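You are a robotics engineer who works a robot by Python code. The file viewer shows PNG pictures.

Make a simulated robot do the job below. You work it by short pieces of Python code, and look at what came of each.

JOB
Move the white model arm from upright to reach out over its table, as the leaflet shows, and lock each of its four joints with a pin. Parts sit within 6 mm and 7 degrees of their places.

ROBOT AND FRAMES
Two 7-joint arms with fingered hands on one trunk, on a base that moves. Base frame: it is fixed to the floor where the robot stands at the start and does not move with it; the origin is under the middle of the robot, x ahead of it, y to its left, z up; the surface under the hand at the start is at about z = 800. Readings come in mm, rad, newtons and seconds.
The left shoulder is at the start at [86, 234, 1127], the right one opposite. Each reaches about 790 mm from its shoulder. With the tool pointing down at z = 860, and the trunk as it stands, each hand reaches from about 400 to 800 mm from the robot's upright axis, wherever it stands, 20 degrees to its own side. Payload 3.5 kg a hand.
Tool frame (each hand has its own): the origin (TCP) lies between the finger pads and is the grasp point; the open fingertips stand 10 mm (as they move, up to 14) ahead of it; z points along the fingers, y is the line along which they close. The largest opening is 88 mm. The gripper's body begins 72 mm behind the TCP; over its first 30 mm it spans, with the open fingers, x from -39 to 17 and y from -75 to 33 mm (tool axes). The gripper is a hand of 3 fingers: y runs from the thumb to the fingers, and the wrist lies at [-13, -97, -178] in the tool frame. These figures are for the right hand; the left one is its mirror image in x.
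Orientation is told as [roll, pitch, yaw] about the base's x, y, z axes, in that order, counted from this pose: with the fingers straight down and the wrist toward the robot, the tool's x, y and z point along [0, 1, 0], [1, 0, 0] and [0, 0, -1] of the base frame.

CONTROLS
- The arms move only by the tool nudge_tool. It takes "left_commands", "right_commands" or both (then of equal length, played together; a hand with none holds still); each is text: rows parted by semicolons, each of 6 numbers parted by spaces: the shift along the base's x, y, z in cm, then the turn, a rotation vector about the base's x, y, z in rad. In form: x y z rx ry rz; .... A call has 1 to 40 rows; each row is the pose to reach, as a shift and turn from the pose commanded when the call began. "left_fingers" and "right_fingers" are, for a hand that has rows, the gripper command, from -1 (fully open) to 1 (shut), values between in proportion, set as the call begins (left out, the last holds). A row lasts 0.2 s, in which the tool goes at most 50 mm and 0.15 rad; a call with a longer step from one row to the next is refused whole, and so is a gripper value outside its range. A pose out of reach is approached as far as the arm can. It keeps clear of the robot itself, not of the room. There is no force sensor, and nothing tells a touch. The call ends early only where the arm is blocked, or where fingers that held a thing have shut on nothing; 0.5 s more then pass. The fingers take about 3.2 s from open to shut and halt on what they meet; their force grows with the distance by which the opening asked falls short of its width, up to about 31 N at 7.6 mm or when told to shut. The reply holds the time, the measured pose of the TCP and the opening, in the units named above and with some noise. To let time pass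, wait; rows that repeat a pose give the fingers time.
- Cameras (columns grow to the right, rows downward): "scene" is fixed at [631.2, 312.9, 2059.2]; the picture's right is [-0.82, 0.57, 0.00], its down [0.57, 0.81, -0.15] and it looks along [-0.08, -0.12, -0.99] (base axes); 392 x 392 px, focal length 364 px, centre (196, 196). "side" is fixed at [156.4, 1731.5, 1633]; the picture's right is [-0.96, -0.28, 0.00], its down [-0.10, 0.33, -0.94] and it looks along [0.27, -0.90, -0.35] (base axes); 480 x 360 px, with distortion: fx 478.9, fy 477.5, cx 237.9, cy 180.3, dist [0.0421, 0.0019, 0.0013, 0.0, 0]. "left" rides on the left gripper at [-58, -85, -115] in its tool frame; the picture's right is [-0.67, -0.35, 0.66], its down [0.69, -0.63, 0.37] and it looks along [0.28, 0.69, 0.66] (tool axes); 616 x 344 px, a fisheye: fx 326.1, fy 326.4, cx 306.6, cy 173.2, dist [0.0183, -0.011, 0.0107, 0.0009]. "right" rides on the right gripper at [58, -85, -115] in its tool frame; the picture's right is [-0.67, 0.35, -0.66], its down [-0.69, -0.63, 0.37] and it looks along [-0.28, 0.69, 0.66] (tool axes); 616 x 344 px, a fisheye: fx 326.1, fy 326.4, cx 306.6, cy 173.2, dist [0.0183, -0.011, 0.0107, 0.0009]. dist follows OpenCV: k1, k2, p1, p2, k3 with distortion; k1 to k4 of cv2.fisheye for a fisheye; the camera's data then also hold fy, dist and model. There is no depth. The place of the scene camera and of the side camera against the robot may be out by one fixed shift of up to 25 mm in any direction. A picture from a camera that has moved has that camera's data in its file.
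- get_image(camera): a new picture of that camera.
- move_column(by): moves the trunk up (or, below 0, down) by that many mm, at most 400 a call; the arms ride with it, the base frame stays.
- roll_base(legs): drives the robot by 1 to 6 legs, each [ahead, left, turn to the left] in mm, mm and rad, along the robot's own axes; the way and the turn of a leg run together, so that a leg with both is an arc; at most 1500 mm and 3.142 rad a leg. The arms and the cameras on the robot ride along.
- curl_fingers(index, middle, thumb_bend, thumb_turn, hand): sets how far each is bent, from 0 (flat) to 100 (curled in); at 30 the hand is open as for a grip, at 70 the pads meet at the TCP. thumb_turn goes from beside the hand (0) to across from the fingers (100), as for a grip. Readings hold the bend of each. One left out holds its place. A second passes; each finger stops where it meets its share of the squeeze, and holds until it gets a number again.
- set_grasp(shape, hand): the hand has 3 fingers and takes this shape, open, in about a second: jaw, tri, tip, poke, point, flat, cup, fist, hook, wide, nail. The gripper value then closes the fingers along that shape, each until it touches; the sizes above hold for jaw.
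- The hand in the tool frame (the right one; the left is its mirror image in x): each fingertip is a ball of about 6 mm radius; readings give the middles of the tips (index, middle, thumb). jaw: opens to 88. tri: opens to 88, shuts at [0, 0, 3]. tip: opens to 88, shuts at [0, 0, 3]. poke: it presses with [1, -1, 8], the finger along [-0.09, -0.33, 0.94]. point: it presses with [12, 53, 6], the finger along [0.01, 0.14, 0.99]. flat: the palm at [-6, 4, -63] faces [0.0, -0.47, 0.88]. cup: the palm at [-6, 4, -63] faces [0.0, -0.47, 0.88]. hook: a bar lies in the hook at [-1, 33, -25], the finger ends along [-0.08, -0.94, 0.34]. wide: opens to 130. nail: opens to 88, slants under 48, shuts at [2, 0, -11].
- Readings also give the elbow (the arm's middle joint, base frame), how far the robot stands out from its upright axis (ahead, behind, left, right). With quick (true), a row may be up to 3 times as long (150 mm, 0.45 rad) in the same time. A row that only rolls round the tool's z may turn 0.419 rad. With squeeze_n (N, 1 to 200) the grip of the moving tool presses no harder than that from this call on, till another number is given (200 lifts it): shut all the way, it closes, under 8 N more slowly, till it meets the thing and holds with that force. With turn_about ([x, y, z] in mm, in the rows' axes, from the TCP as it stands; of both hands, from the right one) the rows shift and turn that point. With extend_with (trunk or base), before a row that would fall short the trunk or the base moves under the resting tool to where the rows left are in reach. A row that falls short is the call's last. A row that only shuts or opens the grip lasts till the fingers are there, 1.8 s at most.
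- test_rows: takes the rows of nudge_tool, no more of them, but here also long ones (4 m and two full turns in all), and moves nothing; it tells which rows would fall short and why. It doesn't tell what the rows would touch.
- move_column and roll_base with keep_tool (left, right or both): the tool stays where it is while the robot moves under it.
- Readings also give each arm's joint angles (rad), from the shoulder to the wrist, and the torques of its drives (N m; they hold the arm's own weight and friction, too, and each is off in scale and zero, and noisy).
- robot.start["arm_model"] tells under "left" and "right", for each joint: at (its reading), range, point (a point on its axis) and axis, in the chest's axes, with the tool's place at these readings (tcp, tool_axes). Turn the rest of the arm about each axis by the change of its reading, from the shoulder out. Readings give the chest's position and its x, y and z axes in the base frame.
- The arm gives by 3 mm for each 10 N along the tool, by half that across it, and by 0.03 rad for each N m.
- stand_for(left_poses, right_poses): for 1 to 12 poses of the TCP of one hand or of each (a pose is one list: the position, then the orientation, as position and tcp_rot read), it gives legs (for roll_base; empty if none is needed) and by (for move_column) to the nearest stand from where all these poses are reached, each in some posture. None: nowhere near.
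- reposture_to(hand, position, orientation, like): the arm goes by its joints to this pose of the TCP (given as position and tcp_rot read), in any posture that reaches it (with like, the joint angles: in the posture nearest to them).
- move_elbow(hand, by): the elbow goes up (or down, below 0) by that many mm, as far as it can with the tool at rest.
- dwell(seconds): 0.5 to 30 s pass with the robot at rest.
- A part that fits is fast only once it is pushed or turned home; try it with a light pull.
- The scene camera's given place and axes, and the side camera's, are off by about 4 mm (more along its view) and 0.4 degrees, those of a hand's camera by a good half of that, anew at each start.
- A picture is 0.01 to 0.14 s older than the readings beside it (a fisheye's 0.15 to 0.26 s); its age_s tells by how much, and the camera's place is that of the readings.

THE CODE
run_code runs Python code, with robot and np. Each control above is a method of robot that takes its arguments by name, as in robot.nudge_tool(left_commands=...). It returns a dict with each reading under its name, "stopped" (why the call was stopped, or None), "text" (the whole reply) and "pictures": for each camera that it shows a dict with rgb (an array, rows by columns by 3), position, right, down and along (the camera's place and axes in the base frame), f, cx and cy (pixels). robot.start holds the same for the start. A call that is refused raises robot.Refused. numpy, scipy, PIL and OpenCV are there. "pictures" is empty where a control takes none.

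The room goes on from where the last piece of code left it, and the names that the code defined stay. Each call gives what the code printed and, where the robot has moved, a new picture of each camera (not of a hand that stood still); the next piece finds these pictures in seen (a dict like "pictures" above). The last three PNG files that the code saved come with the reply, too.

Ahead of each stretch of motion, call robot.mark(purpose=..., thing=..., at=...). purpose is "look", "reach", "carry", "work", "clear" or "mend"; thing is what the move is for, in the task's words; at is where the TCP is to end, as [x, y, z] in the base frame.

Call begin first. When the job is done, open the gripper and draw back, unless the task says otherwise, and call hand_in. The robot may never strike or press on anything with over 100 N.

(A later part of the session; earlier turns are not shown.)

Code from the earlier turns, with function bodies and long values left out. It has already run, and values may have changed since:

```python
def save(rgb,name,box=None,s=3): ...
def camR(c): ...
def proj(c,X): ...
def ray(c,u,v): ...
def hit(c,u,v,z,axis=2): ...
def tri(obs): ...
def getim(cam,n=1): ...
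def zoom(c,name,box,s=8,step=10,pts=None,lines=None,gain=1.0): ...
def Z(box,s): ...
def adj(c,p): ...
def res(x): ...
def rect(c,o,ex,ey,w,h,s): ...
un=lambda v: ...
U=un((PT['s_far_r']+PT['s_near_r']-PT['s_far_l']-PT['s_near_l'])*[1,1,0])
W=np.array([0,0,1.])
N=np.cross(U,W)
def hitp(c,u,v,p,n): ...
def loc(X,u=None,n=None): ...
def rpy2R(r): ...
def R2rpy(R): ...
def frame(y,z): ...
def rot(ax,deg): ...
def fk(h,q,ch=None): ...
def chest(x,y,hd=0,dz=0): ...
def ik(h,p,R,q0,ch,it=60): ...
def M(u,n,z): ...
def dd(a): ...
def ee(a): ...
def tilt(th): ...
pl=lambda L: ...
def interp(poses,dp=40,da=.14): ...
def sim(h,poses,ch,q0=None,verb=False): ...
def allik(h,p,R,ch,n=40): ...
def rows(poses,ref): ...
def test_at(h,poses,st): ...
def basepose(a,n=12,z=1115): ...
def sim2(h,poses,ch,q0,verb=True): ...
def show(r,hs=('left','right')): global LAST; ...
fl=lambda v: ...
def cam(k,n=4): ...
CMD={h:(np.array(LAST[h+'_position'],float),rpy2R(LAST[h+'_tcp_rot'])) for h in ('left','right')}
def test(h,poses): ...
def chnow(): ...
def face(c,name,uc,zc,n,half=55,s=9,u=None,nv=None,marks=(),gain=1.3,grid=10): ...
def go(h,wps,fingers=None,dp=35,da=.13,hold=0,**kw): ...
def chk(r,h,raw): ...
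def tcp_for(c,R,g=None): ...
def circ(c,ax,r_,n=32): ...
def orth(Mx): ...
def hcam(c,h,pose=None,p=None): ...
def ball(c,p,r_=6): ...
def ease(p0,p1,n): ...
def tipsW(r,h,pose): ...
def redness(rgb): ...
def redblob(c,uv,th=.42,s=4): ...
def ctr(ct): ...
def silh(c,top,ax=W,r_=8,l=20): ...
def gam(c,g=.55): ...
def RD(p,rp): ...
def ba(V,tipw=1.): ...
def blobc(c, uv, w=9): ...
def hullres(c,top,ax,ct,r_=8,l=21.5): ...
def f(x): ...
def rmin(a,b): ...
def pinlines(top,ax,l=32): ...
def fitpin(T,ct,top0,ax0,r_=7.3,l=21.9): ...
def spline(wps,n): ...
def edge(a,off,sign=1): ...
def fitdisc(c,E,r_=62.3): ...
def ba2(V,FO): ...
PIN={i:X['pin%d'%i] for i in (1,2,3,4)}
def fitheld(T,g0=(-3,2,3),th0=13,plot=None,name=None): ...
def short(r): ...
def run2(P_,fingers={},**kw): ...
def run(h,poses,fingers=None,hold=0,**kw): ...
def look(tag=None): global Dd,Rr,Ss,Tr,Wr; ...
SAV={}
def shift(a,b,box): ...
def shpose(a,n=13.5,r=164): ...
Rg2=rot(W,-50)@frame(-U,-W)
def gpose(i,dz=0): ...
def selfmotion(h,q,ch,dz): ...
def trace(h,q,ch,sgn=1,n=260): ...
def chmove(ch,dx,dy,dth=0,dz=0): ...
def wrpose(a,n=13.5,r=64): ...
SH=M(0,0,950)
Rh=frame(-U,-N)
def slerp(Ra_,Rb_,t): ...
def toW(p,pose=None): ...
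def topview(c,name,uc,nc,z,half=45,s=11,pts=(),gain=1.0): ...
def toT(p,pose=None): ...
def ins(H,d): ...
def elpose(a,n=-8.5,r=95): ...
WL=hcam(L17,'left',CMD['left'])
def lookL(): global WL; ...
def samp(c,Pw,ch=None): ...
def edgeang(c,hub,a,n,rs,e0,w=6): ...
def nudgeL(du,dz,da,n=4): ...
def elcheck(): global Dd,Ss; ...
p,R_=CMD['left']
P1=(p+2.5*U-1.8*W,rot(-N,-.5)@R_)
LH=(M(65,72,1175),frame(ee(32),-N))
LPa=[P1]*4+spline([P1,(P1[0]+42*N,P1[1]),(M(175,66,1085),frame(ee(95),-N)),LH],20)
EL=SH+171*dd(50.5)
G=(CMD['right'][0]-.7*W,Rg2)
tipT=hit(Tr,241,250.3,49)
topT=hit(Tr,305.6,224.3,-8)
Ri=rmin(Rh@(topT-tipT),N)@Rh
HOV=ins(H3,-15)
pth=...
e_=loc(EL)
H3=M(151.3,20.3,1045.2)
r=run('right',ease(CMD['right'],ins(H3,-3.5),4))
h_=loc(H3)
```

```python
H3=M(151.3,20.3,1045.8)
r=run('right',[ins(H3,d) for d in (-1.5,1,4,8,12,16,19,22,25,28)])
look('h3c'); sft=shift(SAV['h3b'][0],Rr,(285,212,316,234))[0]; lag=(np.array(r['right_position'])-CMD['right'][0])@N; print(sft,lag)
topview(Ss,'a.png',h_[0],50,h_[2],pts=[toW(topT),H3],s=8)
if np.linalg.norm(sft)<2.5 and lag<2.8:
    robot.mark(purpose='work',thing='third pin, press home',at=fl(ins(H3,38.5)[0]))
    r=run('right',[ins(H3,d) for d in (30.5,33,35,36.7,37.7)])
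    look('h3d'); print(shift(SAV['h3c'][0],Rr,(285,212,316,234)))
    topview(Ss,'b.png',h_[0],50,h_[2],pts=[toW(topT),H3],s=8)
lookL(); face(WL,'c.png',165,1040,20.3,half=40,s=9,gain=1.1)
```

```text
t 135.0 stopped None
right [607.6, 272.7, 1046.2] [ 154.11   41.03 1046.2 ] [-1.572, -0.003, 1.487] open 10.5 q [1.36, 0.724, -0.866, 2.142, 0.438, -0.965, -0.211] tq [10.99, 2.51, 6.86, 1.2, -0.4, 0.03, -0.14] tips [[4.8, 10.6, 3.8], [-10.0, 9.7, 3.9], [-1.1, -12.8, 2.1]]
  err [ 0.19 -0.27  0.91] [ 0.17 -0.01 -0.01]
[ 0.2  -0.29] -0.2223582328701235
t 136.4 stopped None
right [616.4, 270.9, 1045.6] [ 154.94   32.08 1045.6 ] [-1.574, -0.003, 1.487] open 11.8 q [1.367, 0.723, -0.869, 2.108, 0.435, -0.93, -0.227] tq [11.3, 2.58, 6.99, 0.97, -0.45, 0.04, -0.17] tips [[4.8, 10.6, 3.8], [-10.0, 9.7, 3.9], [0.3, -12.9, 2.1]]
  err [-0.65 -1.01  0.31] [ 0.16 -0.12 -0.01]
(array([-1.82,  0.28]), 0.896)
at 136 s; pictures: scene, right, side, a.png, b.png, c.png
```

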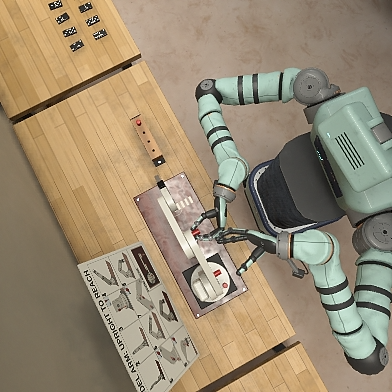

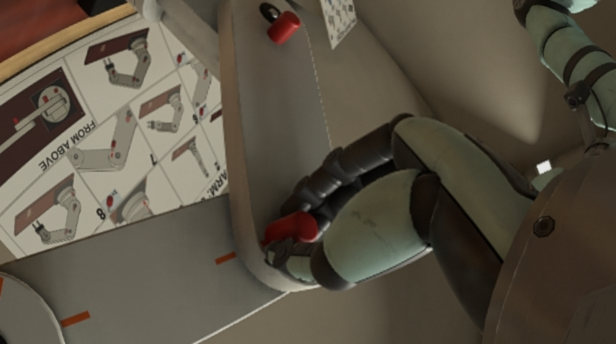

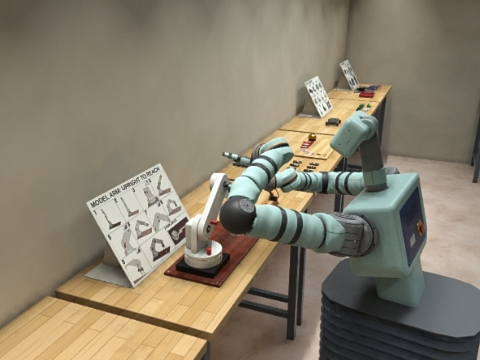

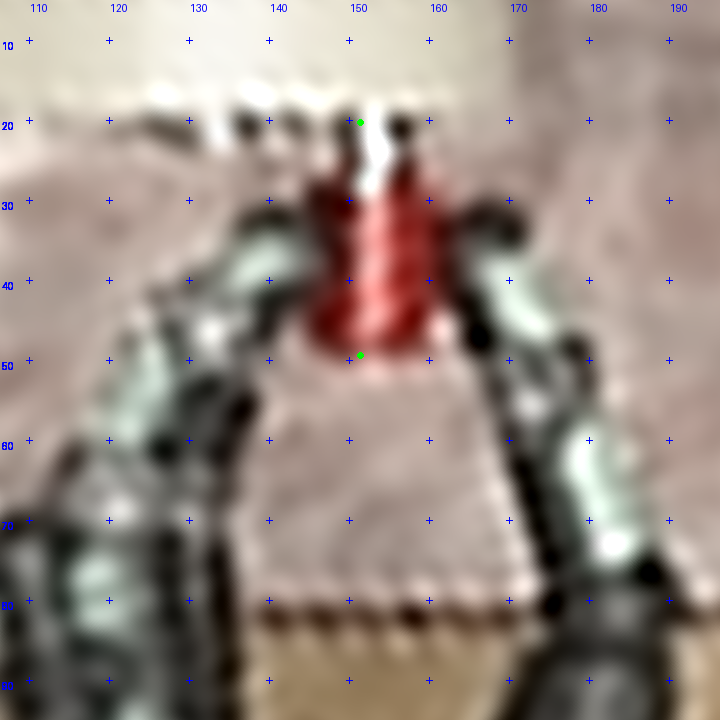

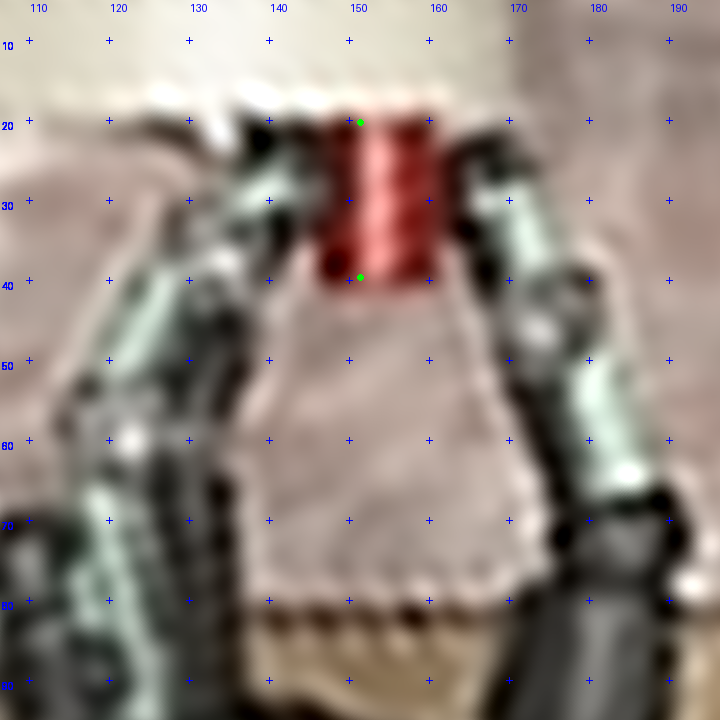

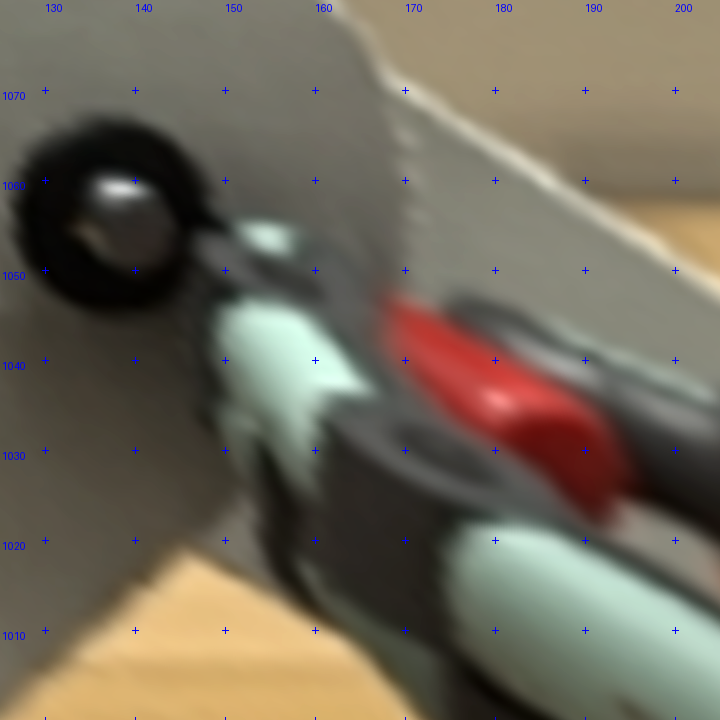

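```python
WR=M(269.3,0,976)
def wrpose(a,n=12,r=66.5): return (WR+r*dd(a)+n*N,frame(ee(a),-N))
robot.mark(purpose='clear',thing='third pin',at=fl(ins(H3,8)[0]))
P0=CMD['right']; RB=(ins(H3,6)[0],Ri)
tail=spline([RB,(M(240,66,1005),slerp(Ri,wrpose(121)[1],.55)),wrpose(121,50)],13)
tt=test('right',[RB]+tail+[wrpose(121)]+[wrpose(a) for a in range(125,181,5)]); print(tt); assert tt.startswith('every')
r=run('right',[P0]*3+ease(P0,RB,4),fingers=-0.1)
look('h3e'); lookL(); topview(Ss,'a.png',h_[0],50,h_[2],pts=[H3],s=7)
robot.mark(purpose='reach',thing='model arm wrist joint',at=fl(wrpose(121)[0]))
r=run('right',tail,fingers=-0.75)
look('w0'); w_=loc(WR); g_=loc(wrpose(121)[0])
face(Wr,'b.png',290,965,19,half=70,s=7,marks=[(w_[0],w_[2],9),(g_[0],g_[2],26.5)],gain=1.5)
face(WL,'c.png',165,1040,19.3,half=40,s=8,gain=1.1)
```

```text
every row is in reach
t 139.5 stopped None
right [585.2, 275.7, 1047.1] [ 153.58   63.62 1047.1 ] [-1.572, -0.003, 1.487] open 48.7 q [1.339, 0.723, -0.857, 2.225, 0.45, -1.052, -0.182] tq [10.75, 1.37, 6.46, 0.89, -0.3, -0.02, -0.16] tips [[5.2, 29.5, 2.9], [-10.1, 30.1, 2.9], [0.4, -30.9, 2.8]]
  err [-0.34  0.32  1.81] [ 0.17 -0.01 -0.01]
t 142.8 stopped None
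right [578.9, 101.0, 941.5] [327.92  50.76 941.5 ] [-1.57, 1.026, 1.464] open 77.2 q [1.515, 1.271, -1.246, 2.276, 0.853, -1.021, -0.969] tq [9.5, 2.93, 6.39, 0.03, -0.3, -0.07, -0.19] tips [[4.7, 44.5, 3.1], [-9.9, 45.2, 2.6], [0.7, -45.7, 2.2]]
  err [-0.93 -1.53 -0.25] [0.22 0.   0.13]
at 143 s; pictures: scene, right, side, a.png, b.png, c.png
```

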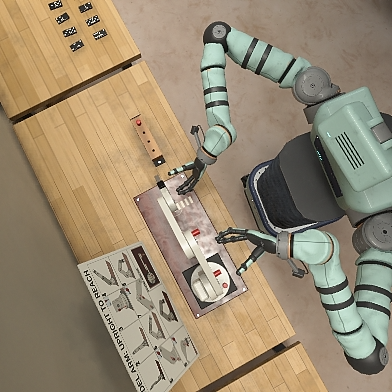

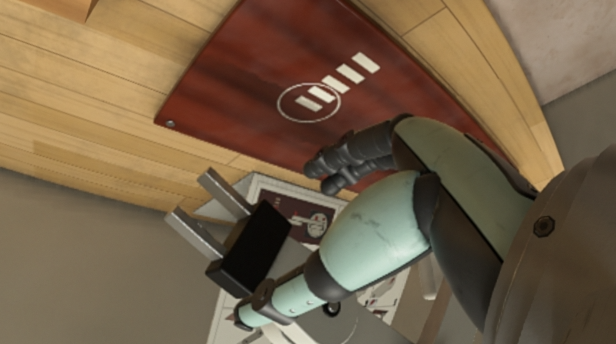

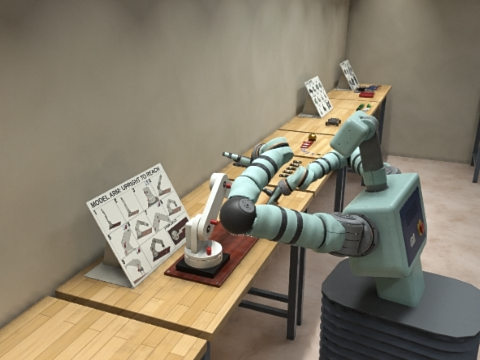

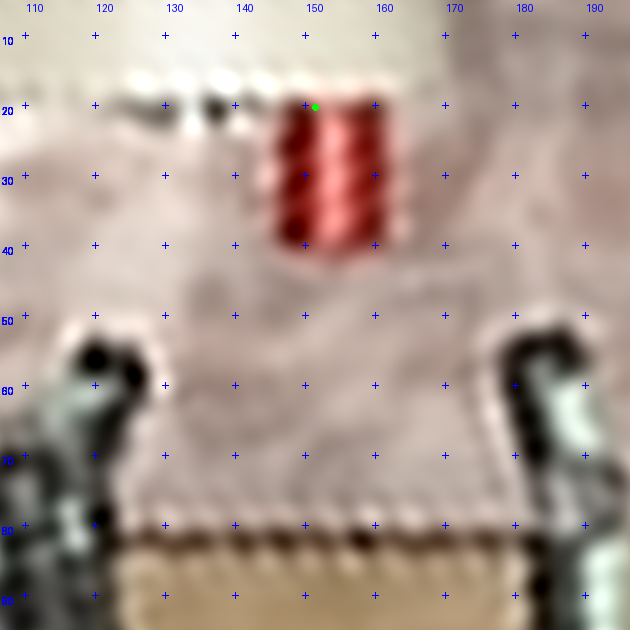

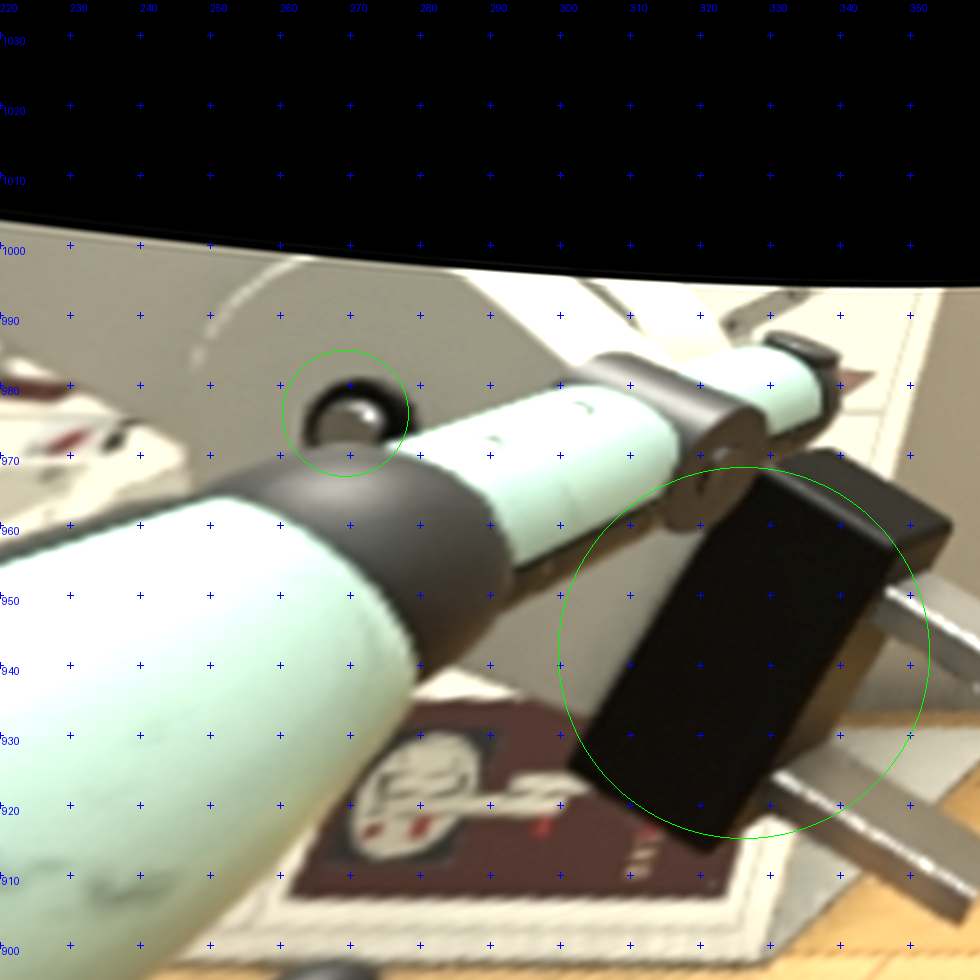

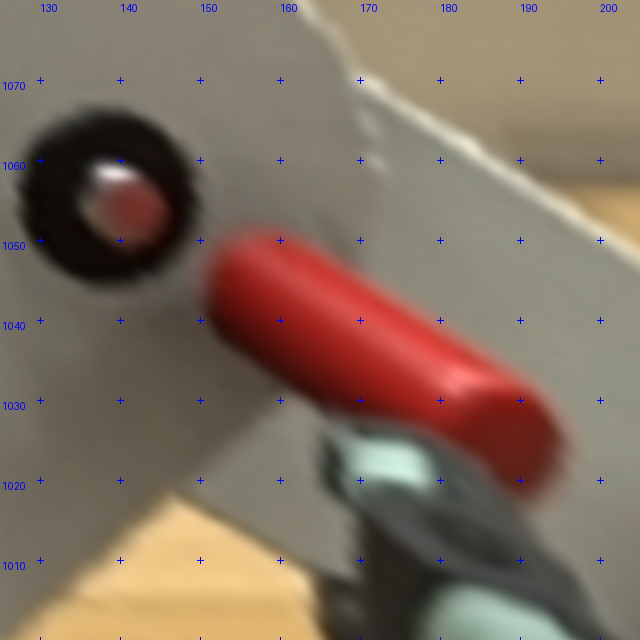

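```python
WR0=M(271.6,0,972.8); WR=WR0.copy()
def wrpose(a,n=11.5,r=63.5): return (WR+r*dd(a)+n*N,frame(ee(a),-N))
r=run('right',ease(CMD['right'],wrpose(121.2),5))
robot.mark(purpose='work',thing='model arm wrist joint',at=fl(wrpose(181)[0]))
r=run('right',[CMD['right']],fingers=1,squeeze_n=15)
assert 42<r['right_opening']<57
pth=[]
for t in np.linspace(0,1,16)[1:]:
    s_=.35*t+.65*(3*t*t-2*t**3); WR=WR0+2*s_*W; pth.append(wrpose(121.2+(181-121.2)*s_))
r=run('right',pth)
def wrcheck(tag):
    look(tag); lookL(); w_=loc(WR)
    face(Wr,'a.png',265,940,18.5,half=75,s=7,marks=[(w_[0],w_[2],9)],gain=1.6)
    face(WL,'b.png',210,1000,19,half=100,s=5,gain=1.1)
    topview(Ss,'c.png',150,10,975,half=180,s=2.8)
wrcheck('w1')
```

```text
t 144.1 stopped None
right [619.1, 98.4, 942.0] [326.11  10.51 942.  ] [-1.57, 1.026, 1.464] open 77.2 q [1.546, 1.201, -1.262, 2.117, 0.883, -0.942, -1.072] tq [10.68, 2.99, 7.05, 0.2, -0.23, 0.0, -0.19] tips [[4.7, 44.5, 3.1], [-9.9, 45.2, 2.6], [0.7, -45.7, 2.2]]
  err [ 0.96 -0.3   2.09] [0.02 0.02 0.13]
t 146.4 stopped None
right [618.8, 98.7, 941.8] [325.84  10.85 941.8 ] [-1.57, 1.026, 1.464] open 49.3 q [1.546, 1.201, -1.262, 2.117, 0.883, -0.942, -1.07] tq [10.59, 3.47, 7.11, 0.02, -0.37, -0.02, -0.23] tips [[5.5, 30.1, 4.1], [-10.1, 30.9, 3.3], [-0.1, -31.0, 2.7]]
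  err [0.66 0.   1.89] [0.02 0.02 0.13]
t 149.9 stopped None
right [622.8, 153.4, 912.0] [271.03  12.86 912.  ] [-1.57, -0.014, 1.463] open 48.8 q [0.846, 0.82, -0.684, 2.004, 0.234, -0.382, -0.614] tq [10.24, 3.68, 7.49, 3.24, -0.38, 0.45, -0.22] tips [[6.0, 30.5, 4.2], [-8.7, 30.0, 4.3], [0.3, -30.6, 3.5]]
  err [-1.41 -0.39  0.69] [-0.19  0.07  0.11]
at 150 s; pictures: scene, right, side, a.png, b.png, c.png
```

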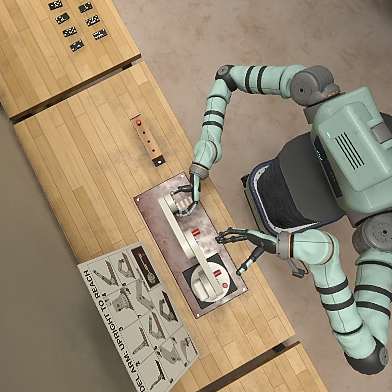

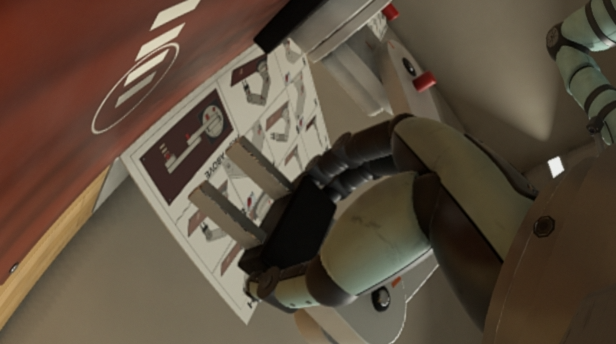

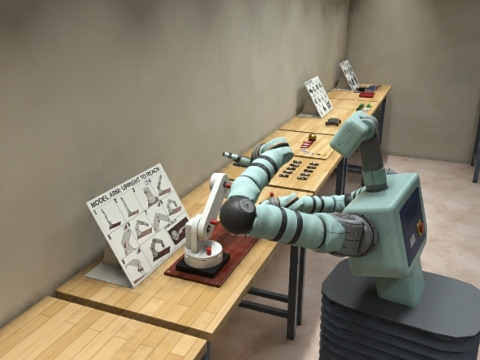

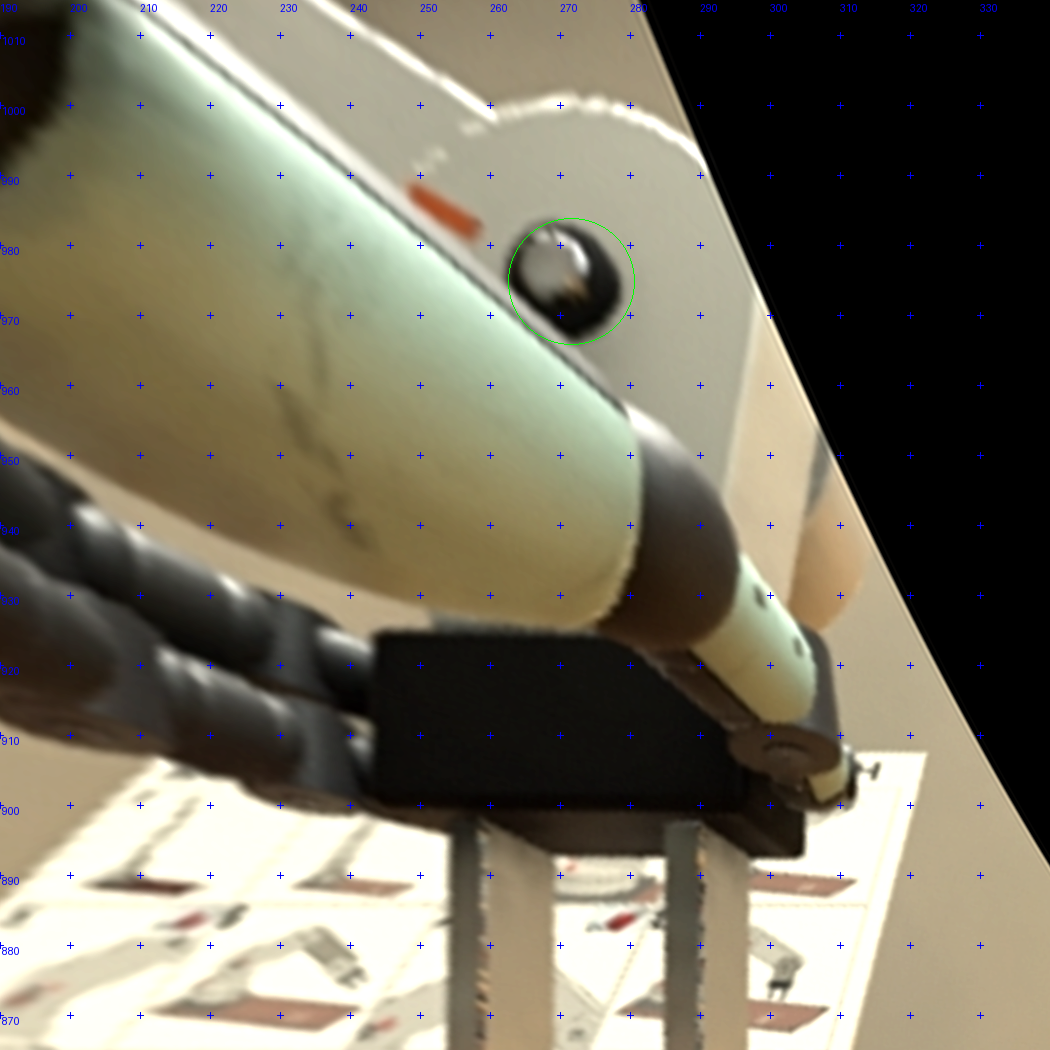

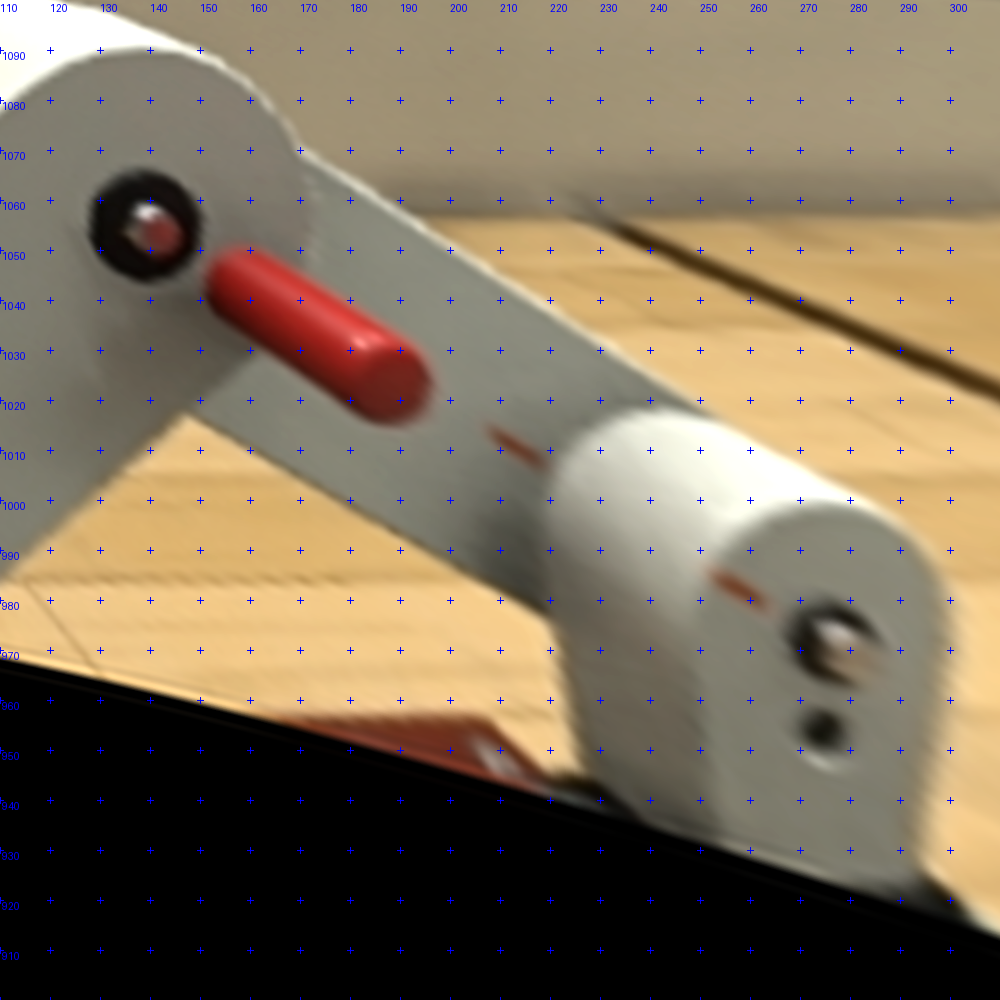

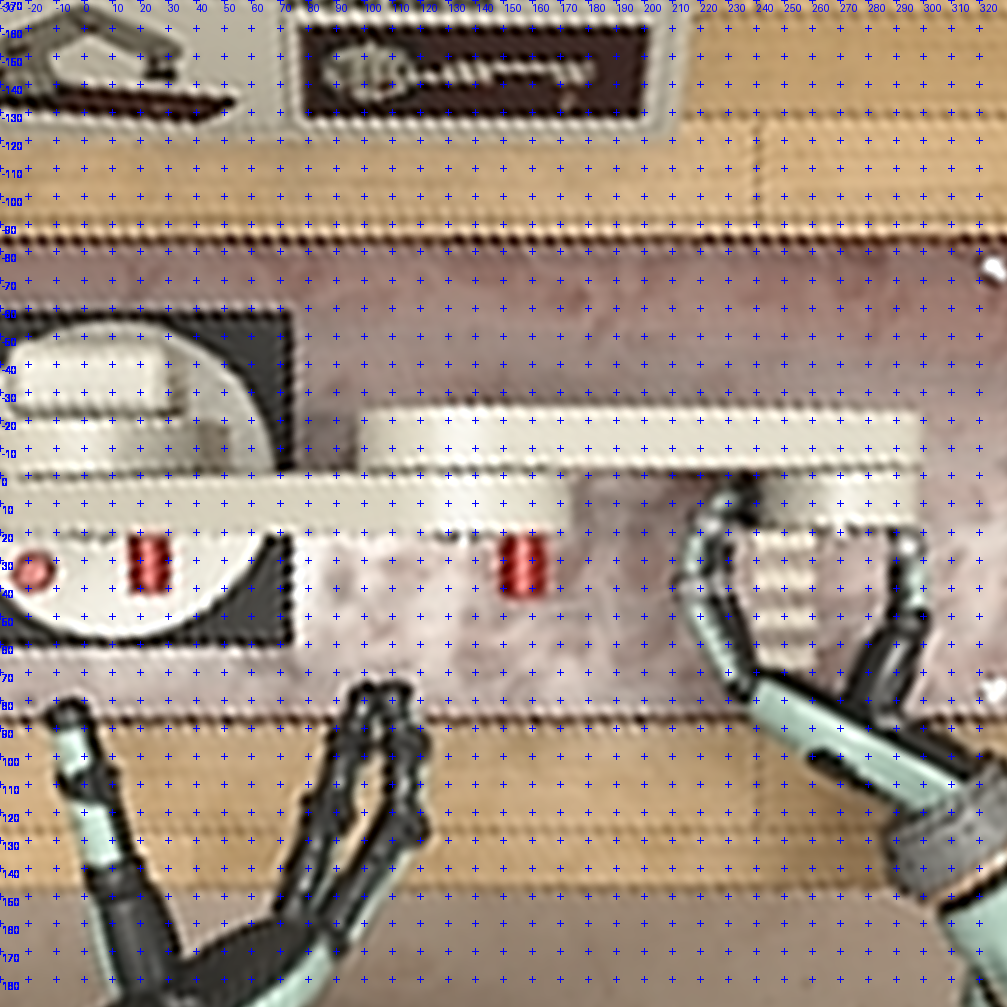

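```python
P0=CMD['right']; RB=(P0[0]+38*N,P0[1])
robot.mark(purpose='clear',thing='model arm wrist joint',at=fl(RB[0]))
tail=spline([RB,(M(345,72,920),slerp(Rg2,Rh,.8)),(M(460,62,925),slerp(Rg2,Rh,.35)),gpose(4,50)],20)+ease(gpose(4,50),gpose(4,-1.2),6)
tt=test('right',[RB]+tail); print(tt); assert tt.startswith('every')
r=run('right',[P0]*3+ease(P0,RB,4),fingers=-0.6)
look('w2')
face(Wr,'a.png',265,950,17.5,half=55,s=8,gain=1.6)
robot.mark(purpose='reach',thing='fourth pin',at=fl(gpose(4)[0]))
r=run('right',tail,fingers=0.25)
look('g4')
zoom(gam(Wr,.8),'b.png',(230,180,340,300),6,lines=[circ(PIN[4]+(0-dz)*W,W,7.7) for dz in (0,21)])
print(ctr(redblob(Rr,(285,235))),ctr(redblob(SAV['g3'][0],(285,235))),ctr(redblob(SAV['g2'][0],(285,235))))
```

```text
every row is in reach
t 152.5 stopped None
right [585.6, 158.8, 912.0] [269.74  50.43 912.  ] [-1.569, -0.017, 1.461] open 73.4 q [0.745, 0.841, -0.644, 2.15, 0.215, -0.461, -0.592] tq [8.45, 3.72, 5.67, 2.71, -0.15, 0.29, -0.21] tips [[5.1, 40.9, 4.0], [-9.3, 42.2, 3.9], [0.4, -42.9, 2.9]]
  err [-0.84  0.85  0.69] [-0.01  0.11 -0.  ]
t 158.1 stopped None
right [559.6, -155.2, 854.0] [584.7   41.89 854.  ] [0.0, -0.006, 0.587] open 32.1 q [1.143, 1.278, -0.709, 1.25, 2.224, -1.339, -0.363] tq [10.59, 7.53, 6.97, 0.47, 0.35, 0.14, -0.17] tips [[5.5, 21.9, 3.4], [-9.5, 21.9, 3.0], [-0.3, -22.7, 3.4]]
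  err [-0.94  0.97  0.91] [ 0.19 -0.29 -0.08]
(290.7051008665042, 235.84603942894964, 1384.875) (289.6513371060808, 233.58354971149578, 1408.125) (289.6390715293261, 234.83204789856057, 1373.5625)
at 158 s; pictures: scene, right, side, a.png, b.png
```

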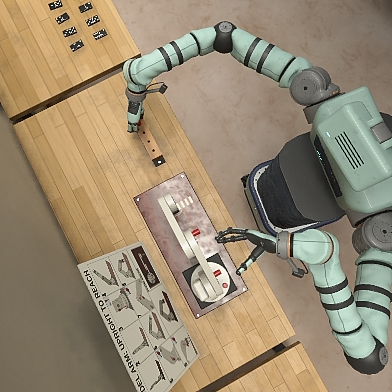

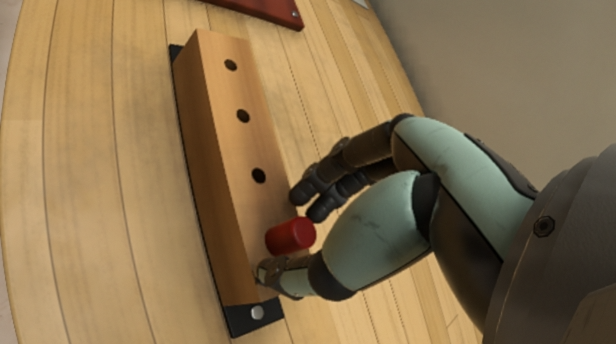

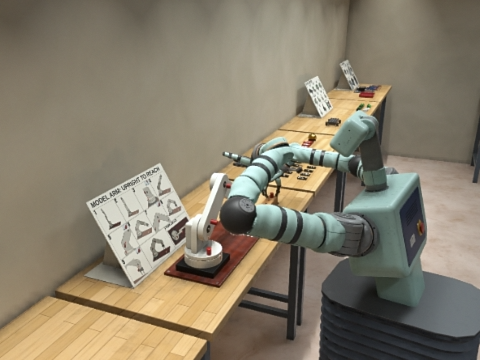

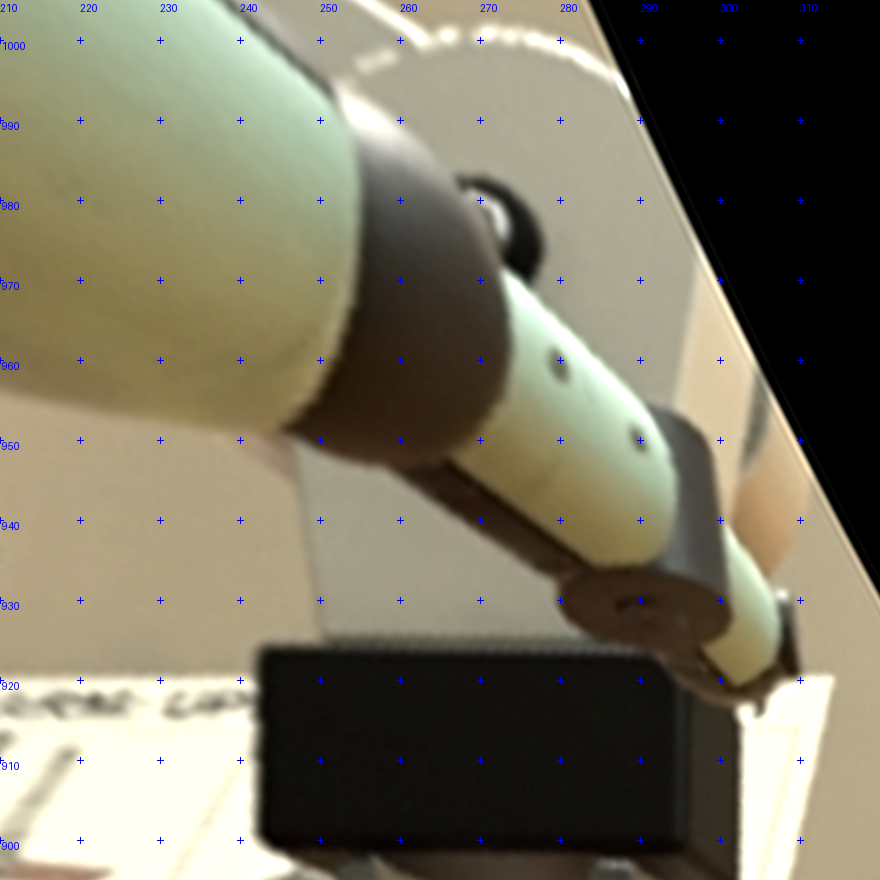

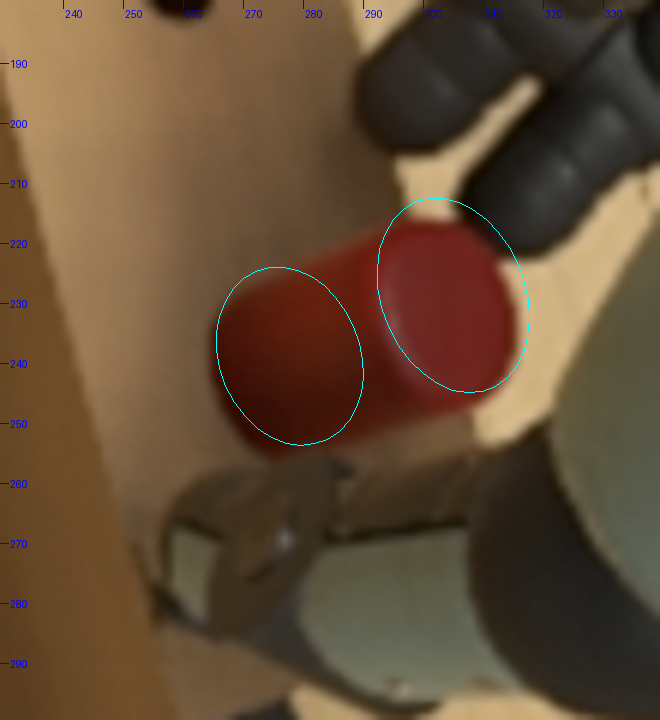

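```python
H4=M(270.5,17.5,955.7)
robot.mark(purpose='carry',thing='fourth pin, to the wrist joint',at=fl(H4+13*N))
G=(CMD['right'][0]+Rg2@[-.5,-.4,0],Rg2)
r=run('right',[G],fingers=0.77,hold=5,squeeze_n=8)
assert 7<r['right_opening']<18
r=run('right',[(G[0]+dz*W,Rg2) for dz in (3,8,15,23,31,39,47,53)])
look('g4l'); cc=ctr(redblob(Rr,(300,228))); print(cc,ctr(redblob(SAV['g3l'][0],(300,228))),ctr(redblob(SAV['g2l'][0],(300,228))))
assert 8<r['right_opening']<16 and abs(cc[1]-228)<5 and abs(cc[0]-295)<7
tipT=np.array([0,0,49.]); topT=np.array([-1.2,1.5,-8.]); Ri=rmin(Rh@(topT-tipT),N)@Rh
HOV=ins(H4,-16)
pth=spline([CMD['right'],(M(470,68,930),slerp(Rg2,Ri,.42)),(M(350,88,948),slerp(Rg2,Ri,.88)),HOV],21)
r=run('right',pth)
look('h4'); lookL(); h_=loc(H4)
face(Wr,'a.png',260,965,17.5,half=40,s=12,marks=[(h_[0],h_[2],5.5)],gain=1.7,grid=5)
topview(Ss,'b.png',h_[0],52,h_[2],pts=[toW(topT),toW(tipT),H4,M(270.5,19,974.7)],s=10)
zoom(gam(Tr,.7),'c.png',(210,195,335,280),8,lines=pinlines(topT,un(topT-tipT),35))
```

```text
t 160.4 stopped None
right [559.5, -157.1, 853.5] [586.6   41.79 853.5 ] [-0.002, -0.005, 0.587] open 12.5 q [1.143, 1.278, -0.707, 1.246, 2.227, -1.342, -0.365] tq [10.82, 7.85, 6.74, 0.63, 0.37, 0.36, -0.14] tips [[5.2, 11.9, 2.8], [-9.0, 9.7, 2.7], [0.5, -11.3, 1.7]]
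  err [-0.99 -0.29  0.41] [ 0.06 -0.3  -0.08]
t 162.4 stopped None
right [559.4, -156.7, 905.3] [586.21  41.93 905.3 ] [-0.002, -0.005, 0.587] open 11.5 q [1.237, 1.314, -0.703, 1.246, 2.279, -1.454, -0.278] tq [10.89, 7.83, 6.94, 0.62, 0.36, 0.21, -0.13] tips [[5.1, 10.8, 3.2], [-9.0, 9.7, 2.7], [-0.8, -11.8, 1.5]]
  err [-1.09  0.11 -0.79] [ 0.06 -0.3  -0.08]
(307.5, 171.5, 211664.0625) (307.5, 171.5, 211664.0625) (307.5, 171.5, 211664.0625)
Traceback (most recent call last):
  File "code78", line 9, in <module>
    assert 8<r['right_opening']<16 and abs(cc[1]-228)<5 and abs(cc[0]-295)<7
           ^^^^^^^^^^^^^^^^^^^^^^^^^^^^^^^^^^^^^^^^^^^^^^^^^^^^^^^^^^^^^^^^^
AssertionError
at 162 s; pictures: scene, right, side
```

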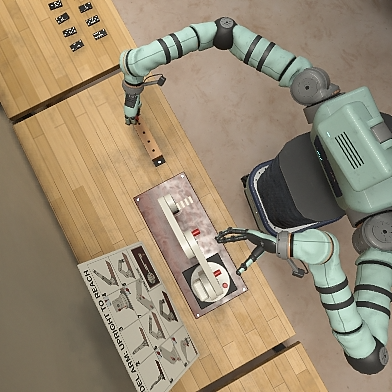

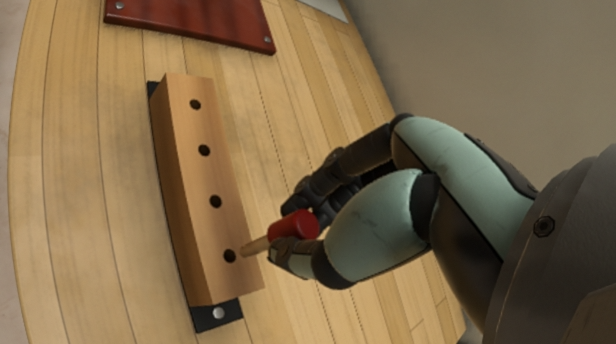

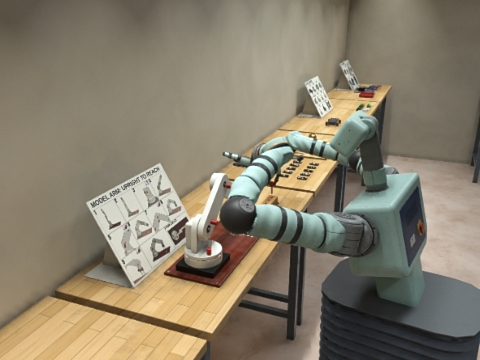

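```python
tipT=np.array([0,0.3,49.]); topT=np.array([-.5,2,-8.]); Ri=rmin(Rh@(topT-tipT),N)@Rh
HOV=ins(H4,-16)
pth=spline([CMD['right'],(M(470,68,930),slerp(Rg2,Ri,.42)),(M(350,88,948),slerp(Rg2,Ri,.88)),HOV],21)
r=run('right',pth)
look('h4'); lookL(); h_=loc(H4)
face(Wr,'a.png',260,965,17.5,half=40,s=12,marks=[(h_[0],h_[2],5.5)],gain=1.7,grid=5)
topview(Ss,'b.png',h_[0],52,h_[2],pts=[toW(topT),toW(tipT),H4,M(270.5,19,974.7)],s=10)
zoom(gam(Tr,.7),'c.png',(210,195,335,280),8,lines=pinlines(topT,un(topT-tipT),35))
print(loc(Wr['position']))
```

```text
t 167.6 stopped None
right [552.1, 157.2, 955.3] [275.    83.55 955.3 ] [-1.58, -0.005, 1.494] open 11.9 q [0.742, 0.932, -0.559, 2.318, 0.4, -0.564, -0.625] tq [7.24, 4.45, 5.66, 2.34, -0.16, 0.29, -0.15] tips [[4.9, 10.9, 2.9], [-10.3, 9.0, 2.2], [-0.1, -10.9, 1.8]]
  err [-1.37 -2.6   0.03] [ 0.29 -0.05  0.18]
[361.75 194.53 895.84]
at 168 s; pictures: scene, right, side, a.png, b.png, c.png
```

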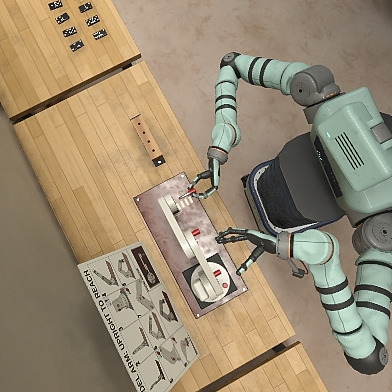

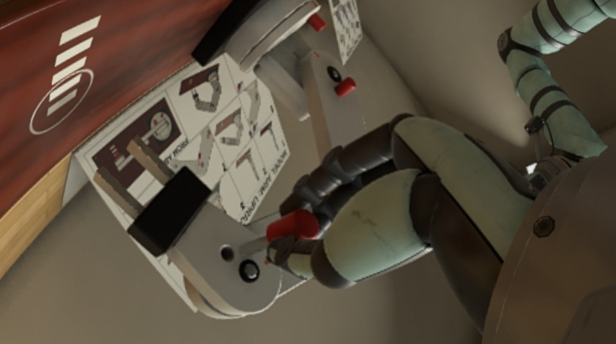

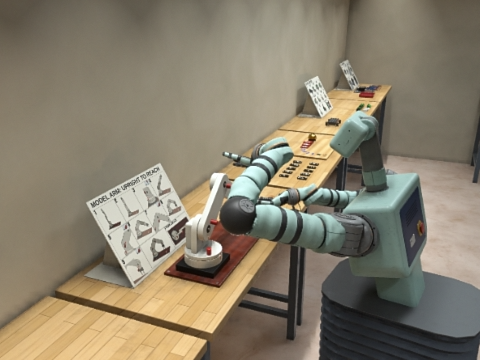

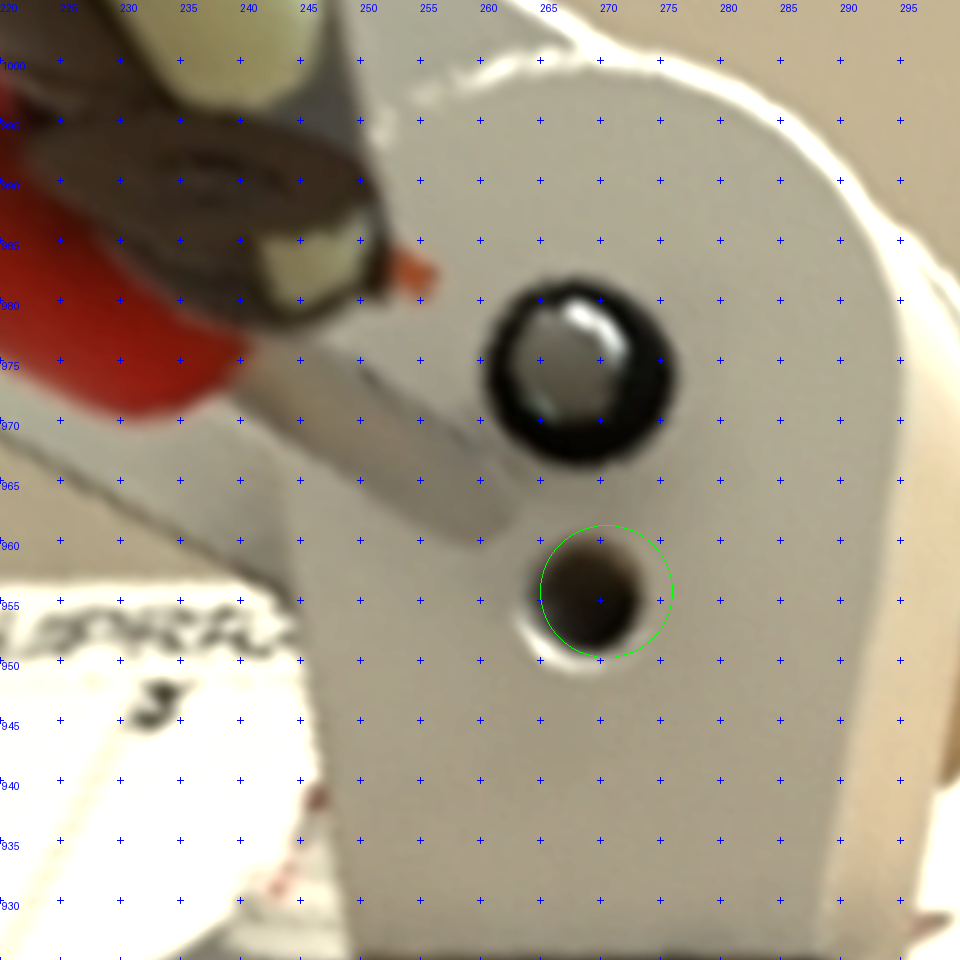

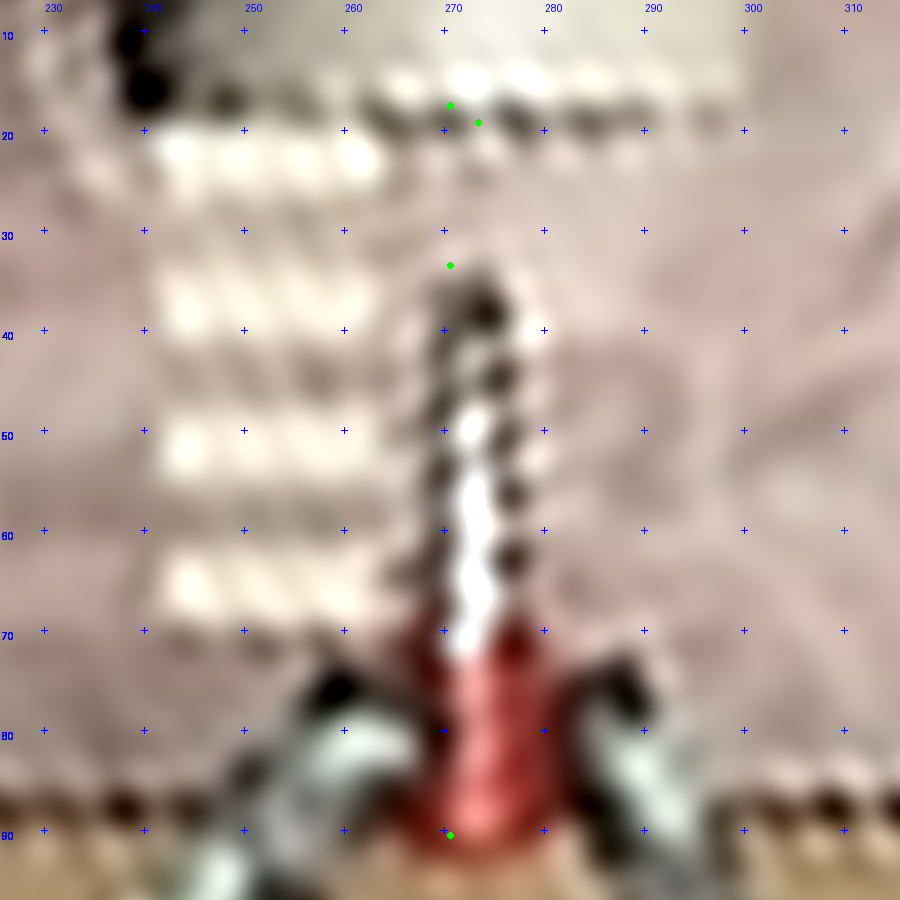

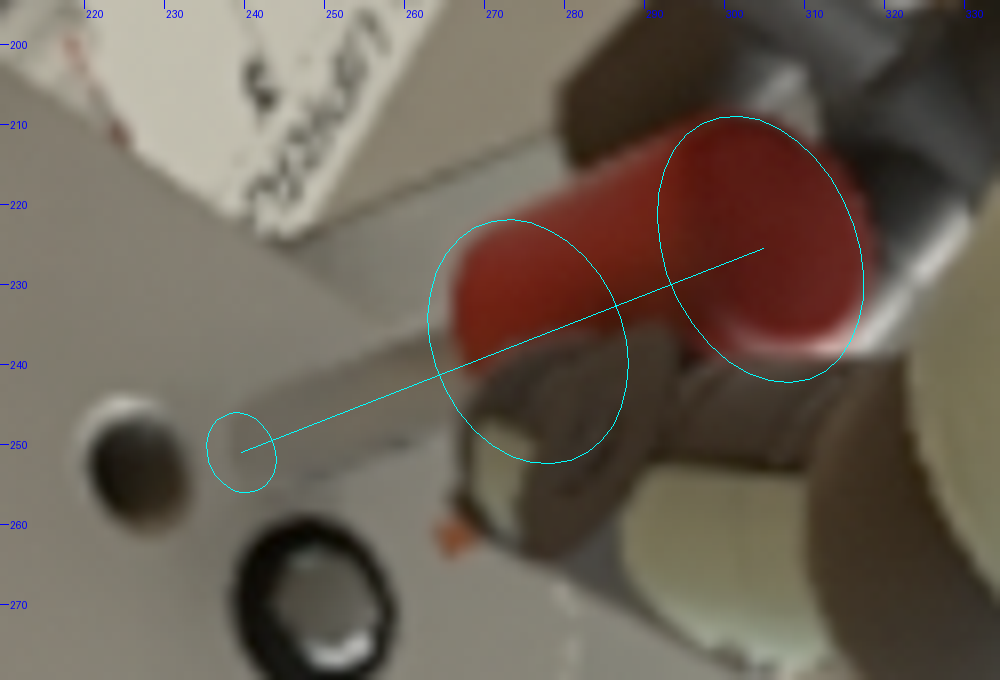

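```python
H4=M(267.9,17.5,955.5); Ri=rot(W,-.9)@Ri
r=run('right',ease(CMD['right'],ins(H4,-2.5),4))
look('h4b'); lookL(); h_=loc(H4)
face(Wr,'a.png',265,958,17.5,half=25,s=16,marks=[(h_[0],h_[2],5.5)],gain=1.7,grid=5)
topview(Ss,'b.png',h_[0],48,h_[2],pts=[toW(topT),toW(tipT),H4],s=9)
face(WL,'c.png',280,955,17.5,half=30,s=12,gain=1.1)
```

```text
t 168.9 stopped None
right [566.9, 163.0, 954.2] [267.61  69.47 954.2 ] [-1.577, -0.006, 1.476] open 11.0 q [0.78, 0.887, -0.578, 2.274, 0.394, -0.592, -0.623] tq [7.55, 4.36, 5.96, 2.7, -0.14, 0.19, -0.16] tips [[5.2, 12.1, 3.3], [-9.0, 10.2, 3.7], [0.1, -11.8, 2.6]]
  err [-0.34  1.33 -0.87] [0.36 0.11 0.05]
at 169 s; pictures: scene, right, side, a.png, b.png, c.png
```

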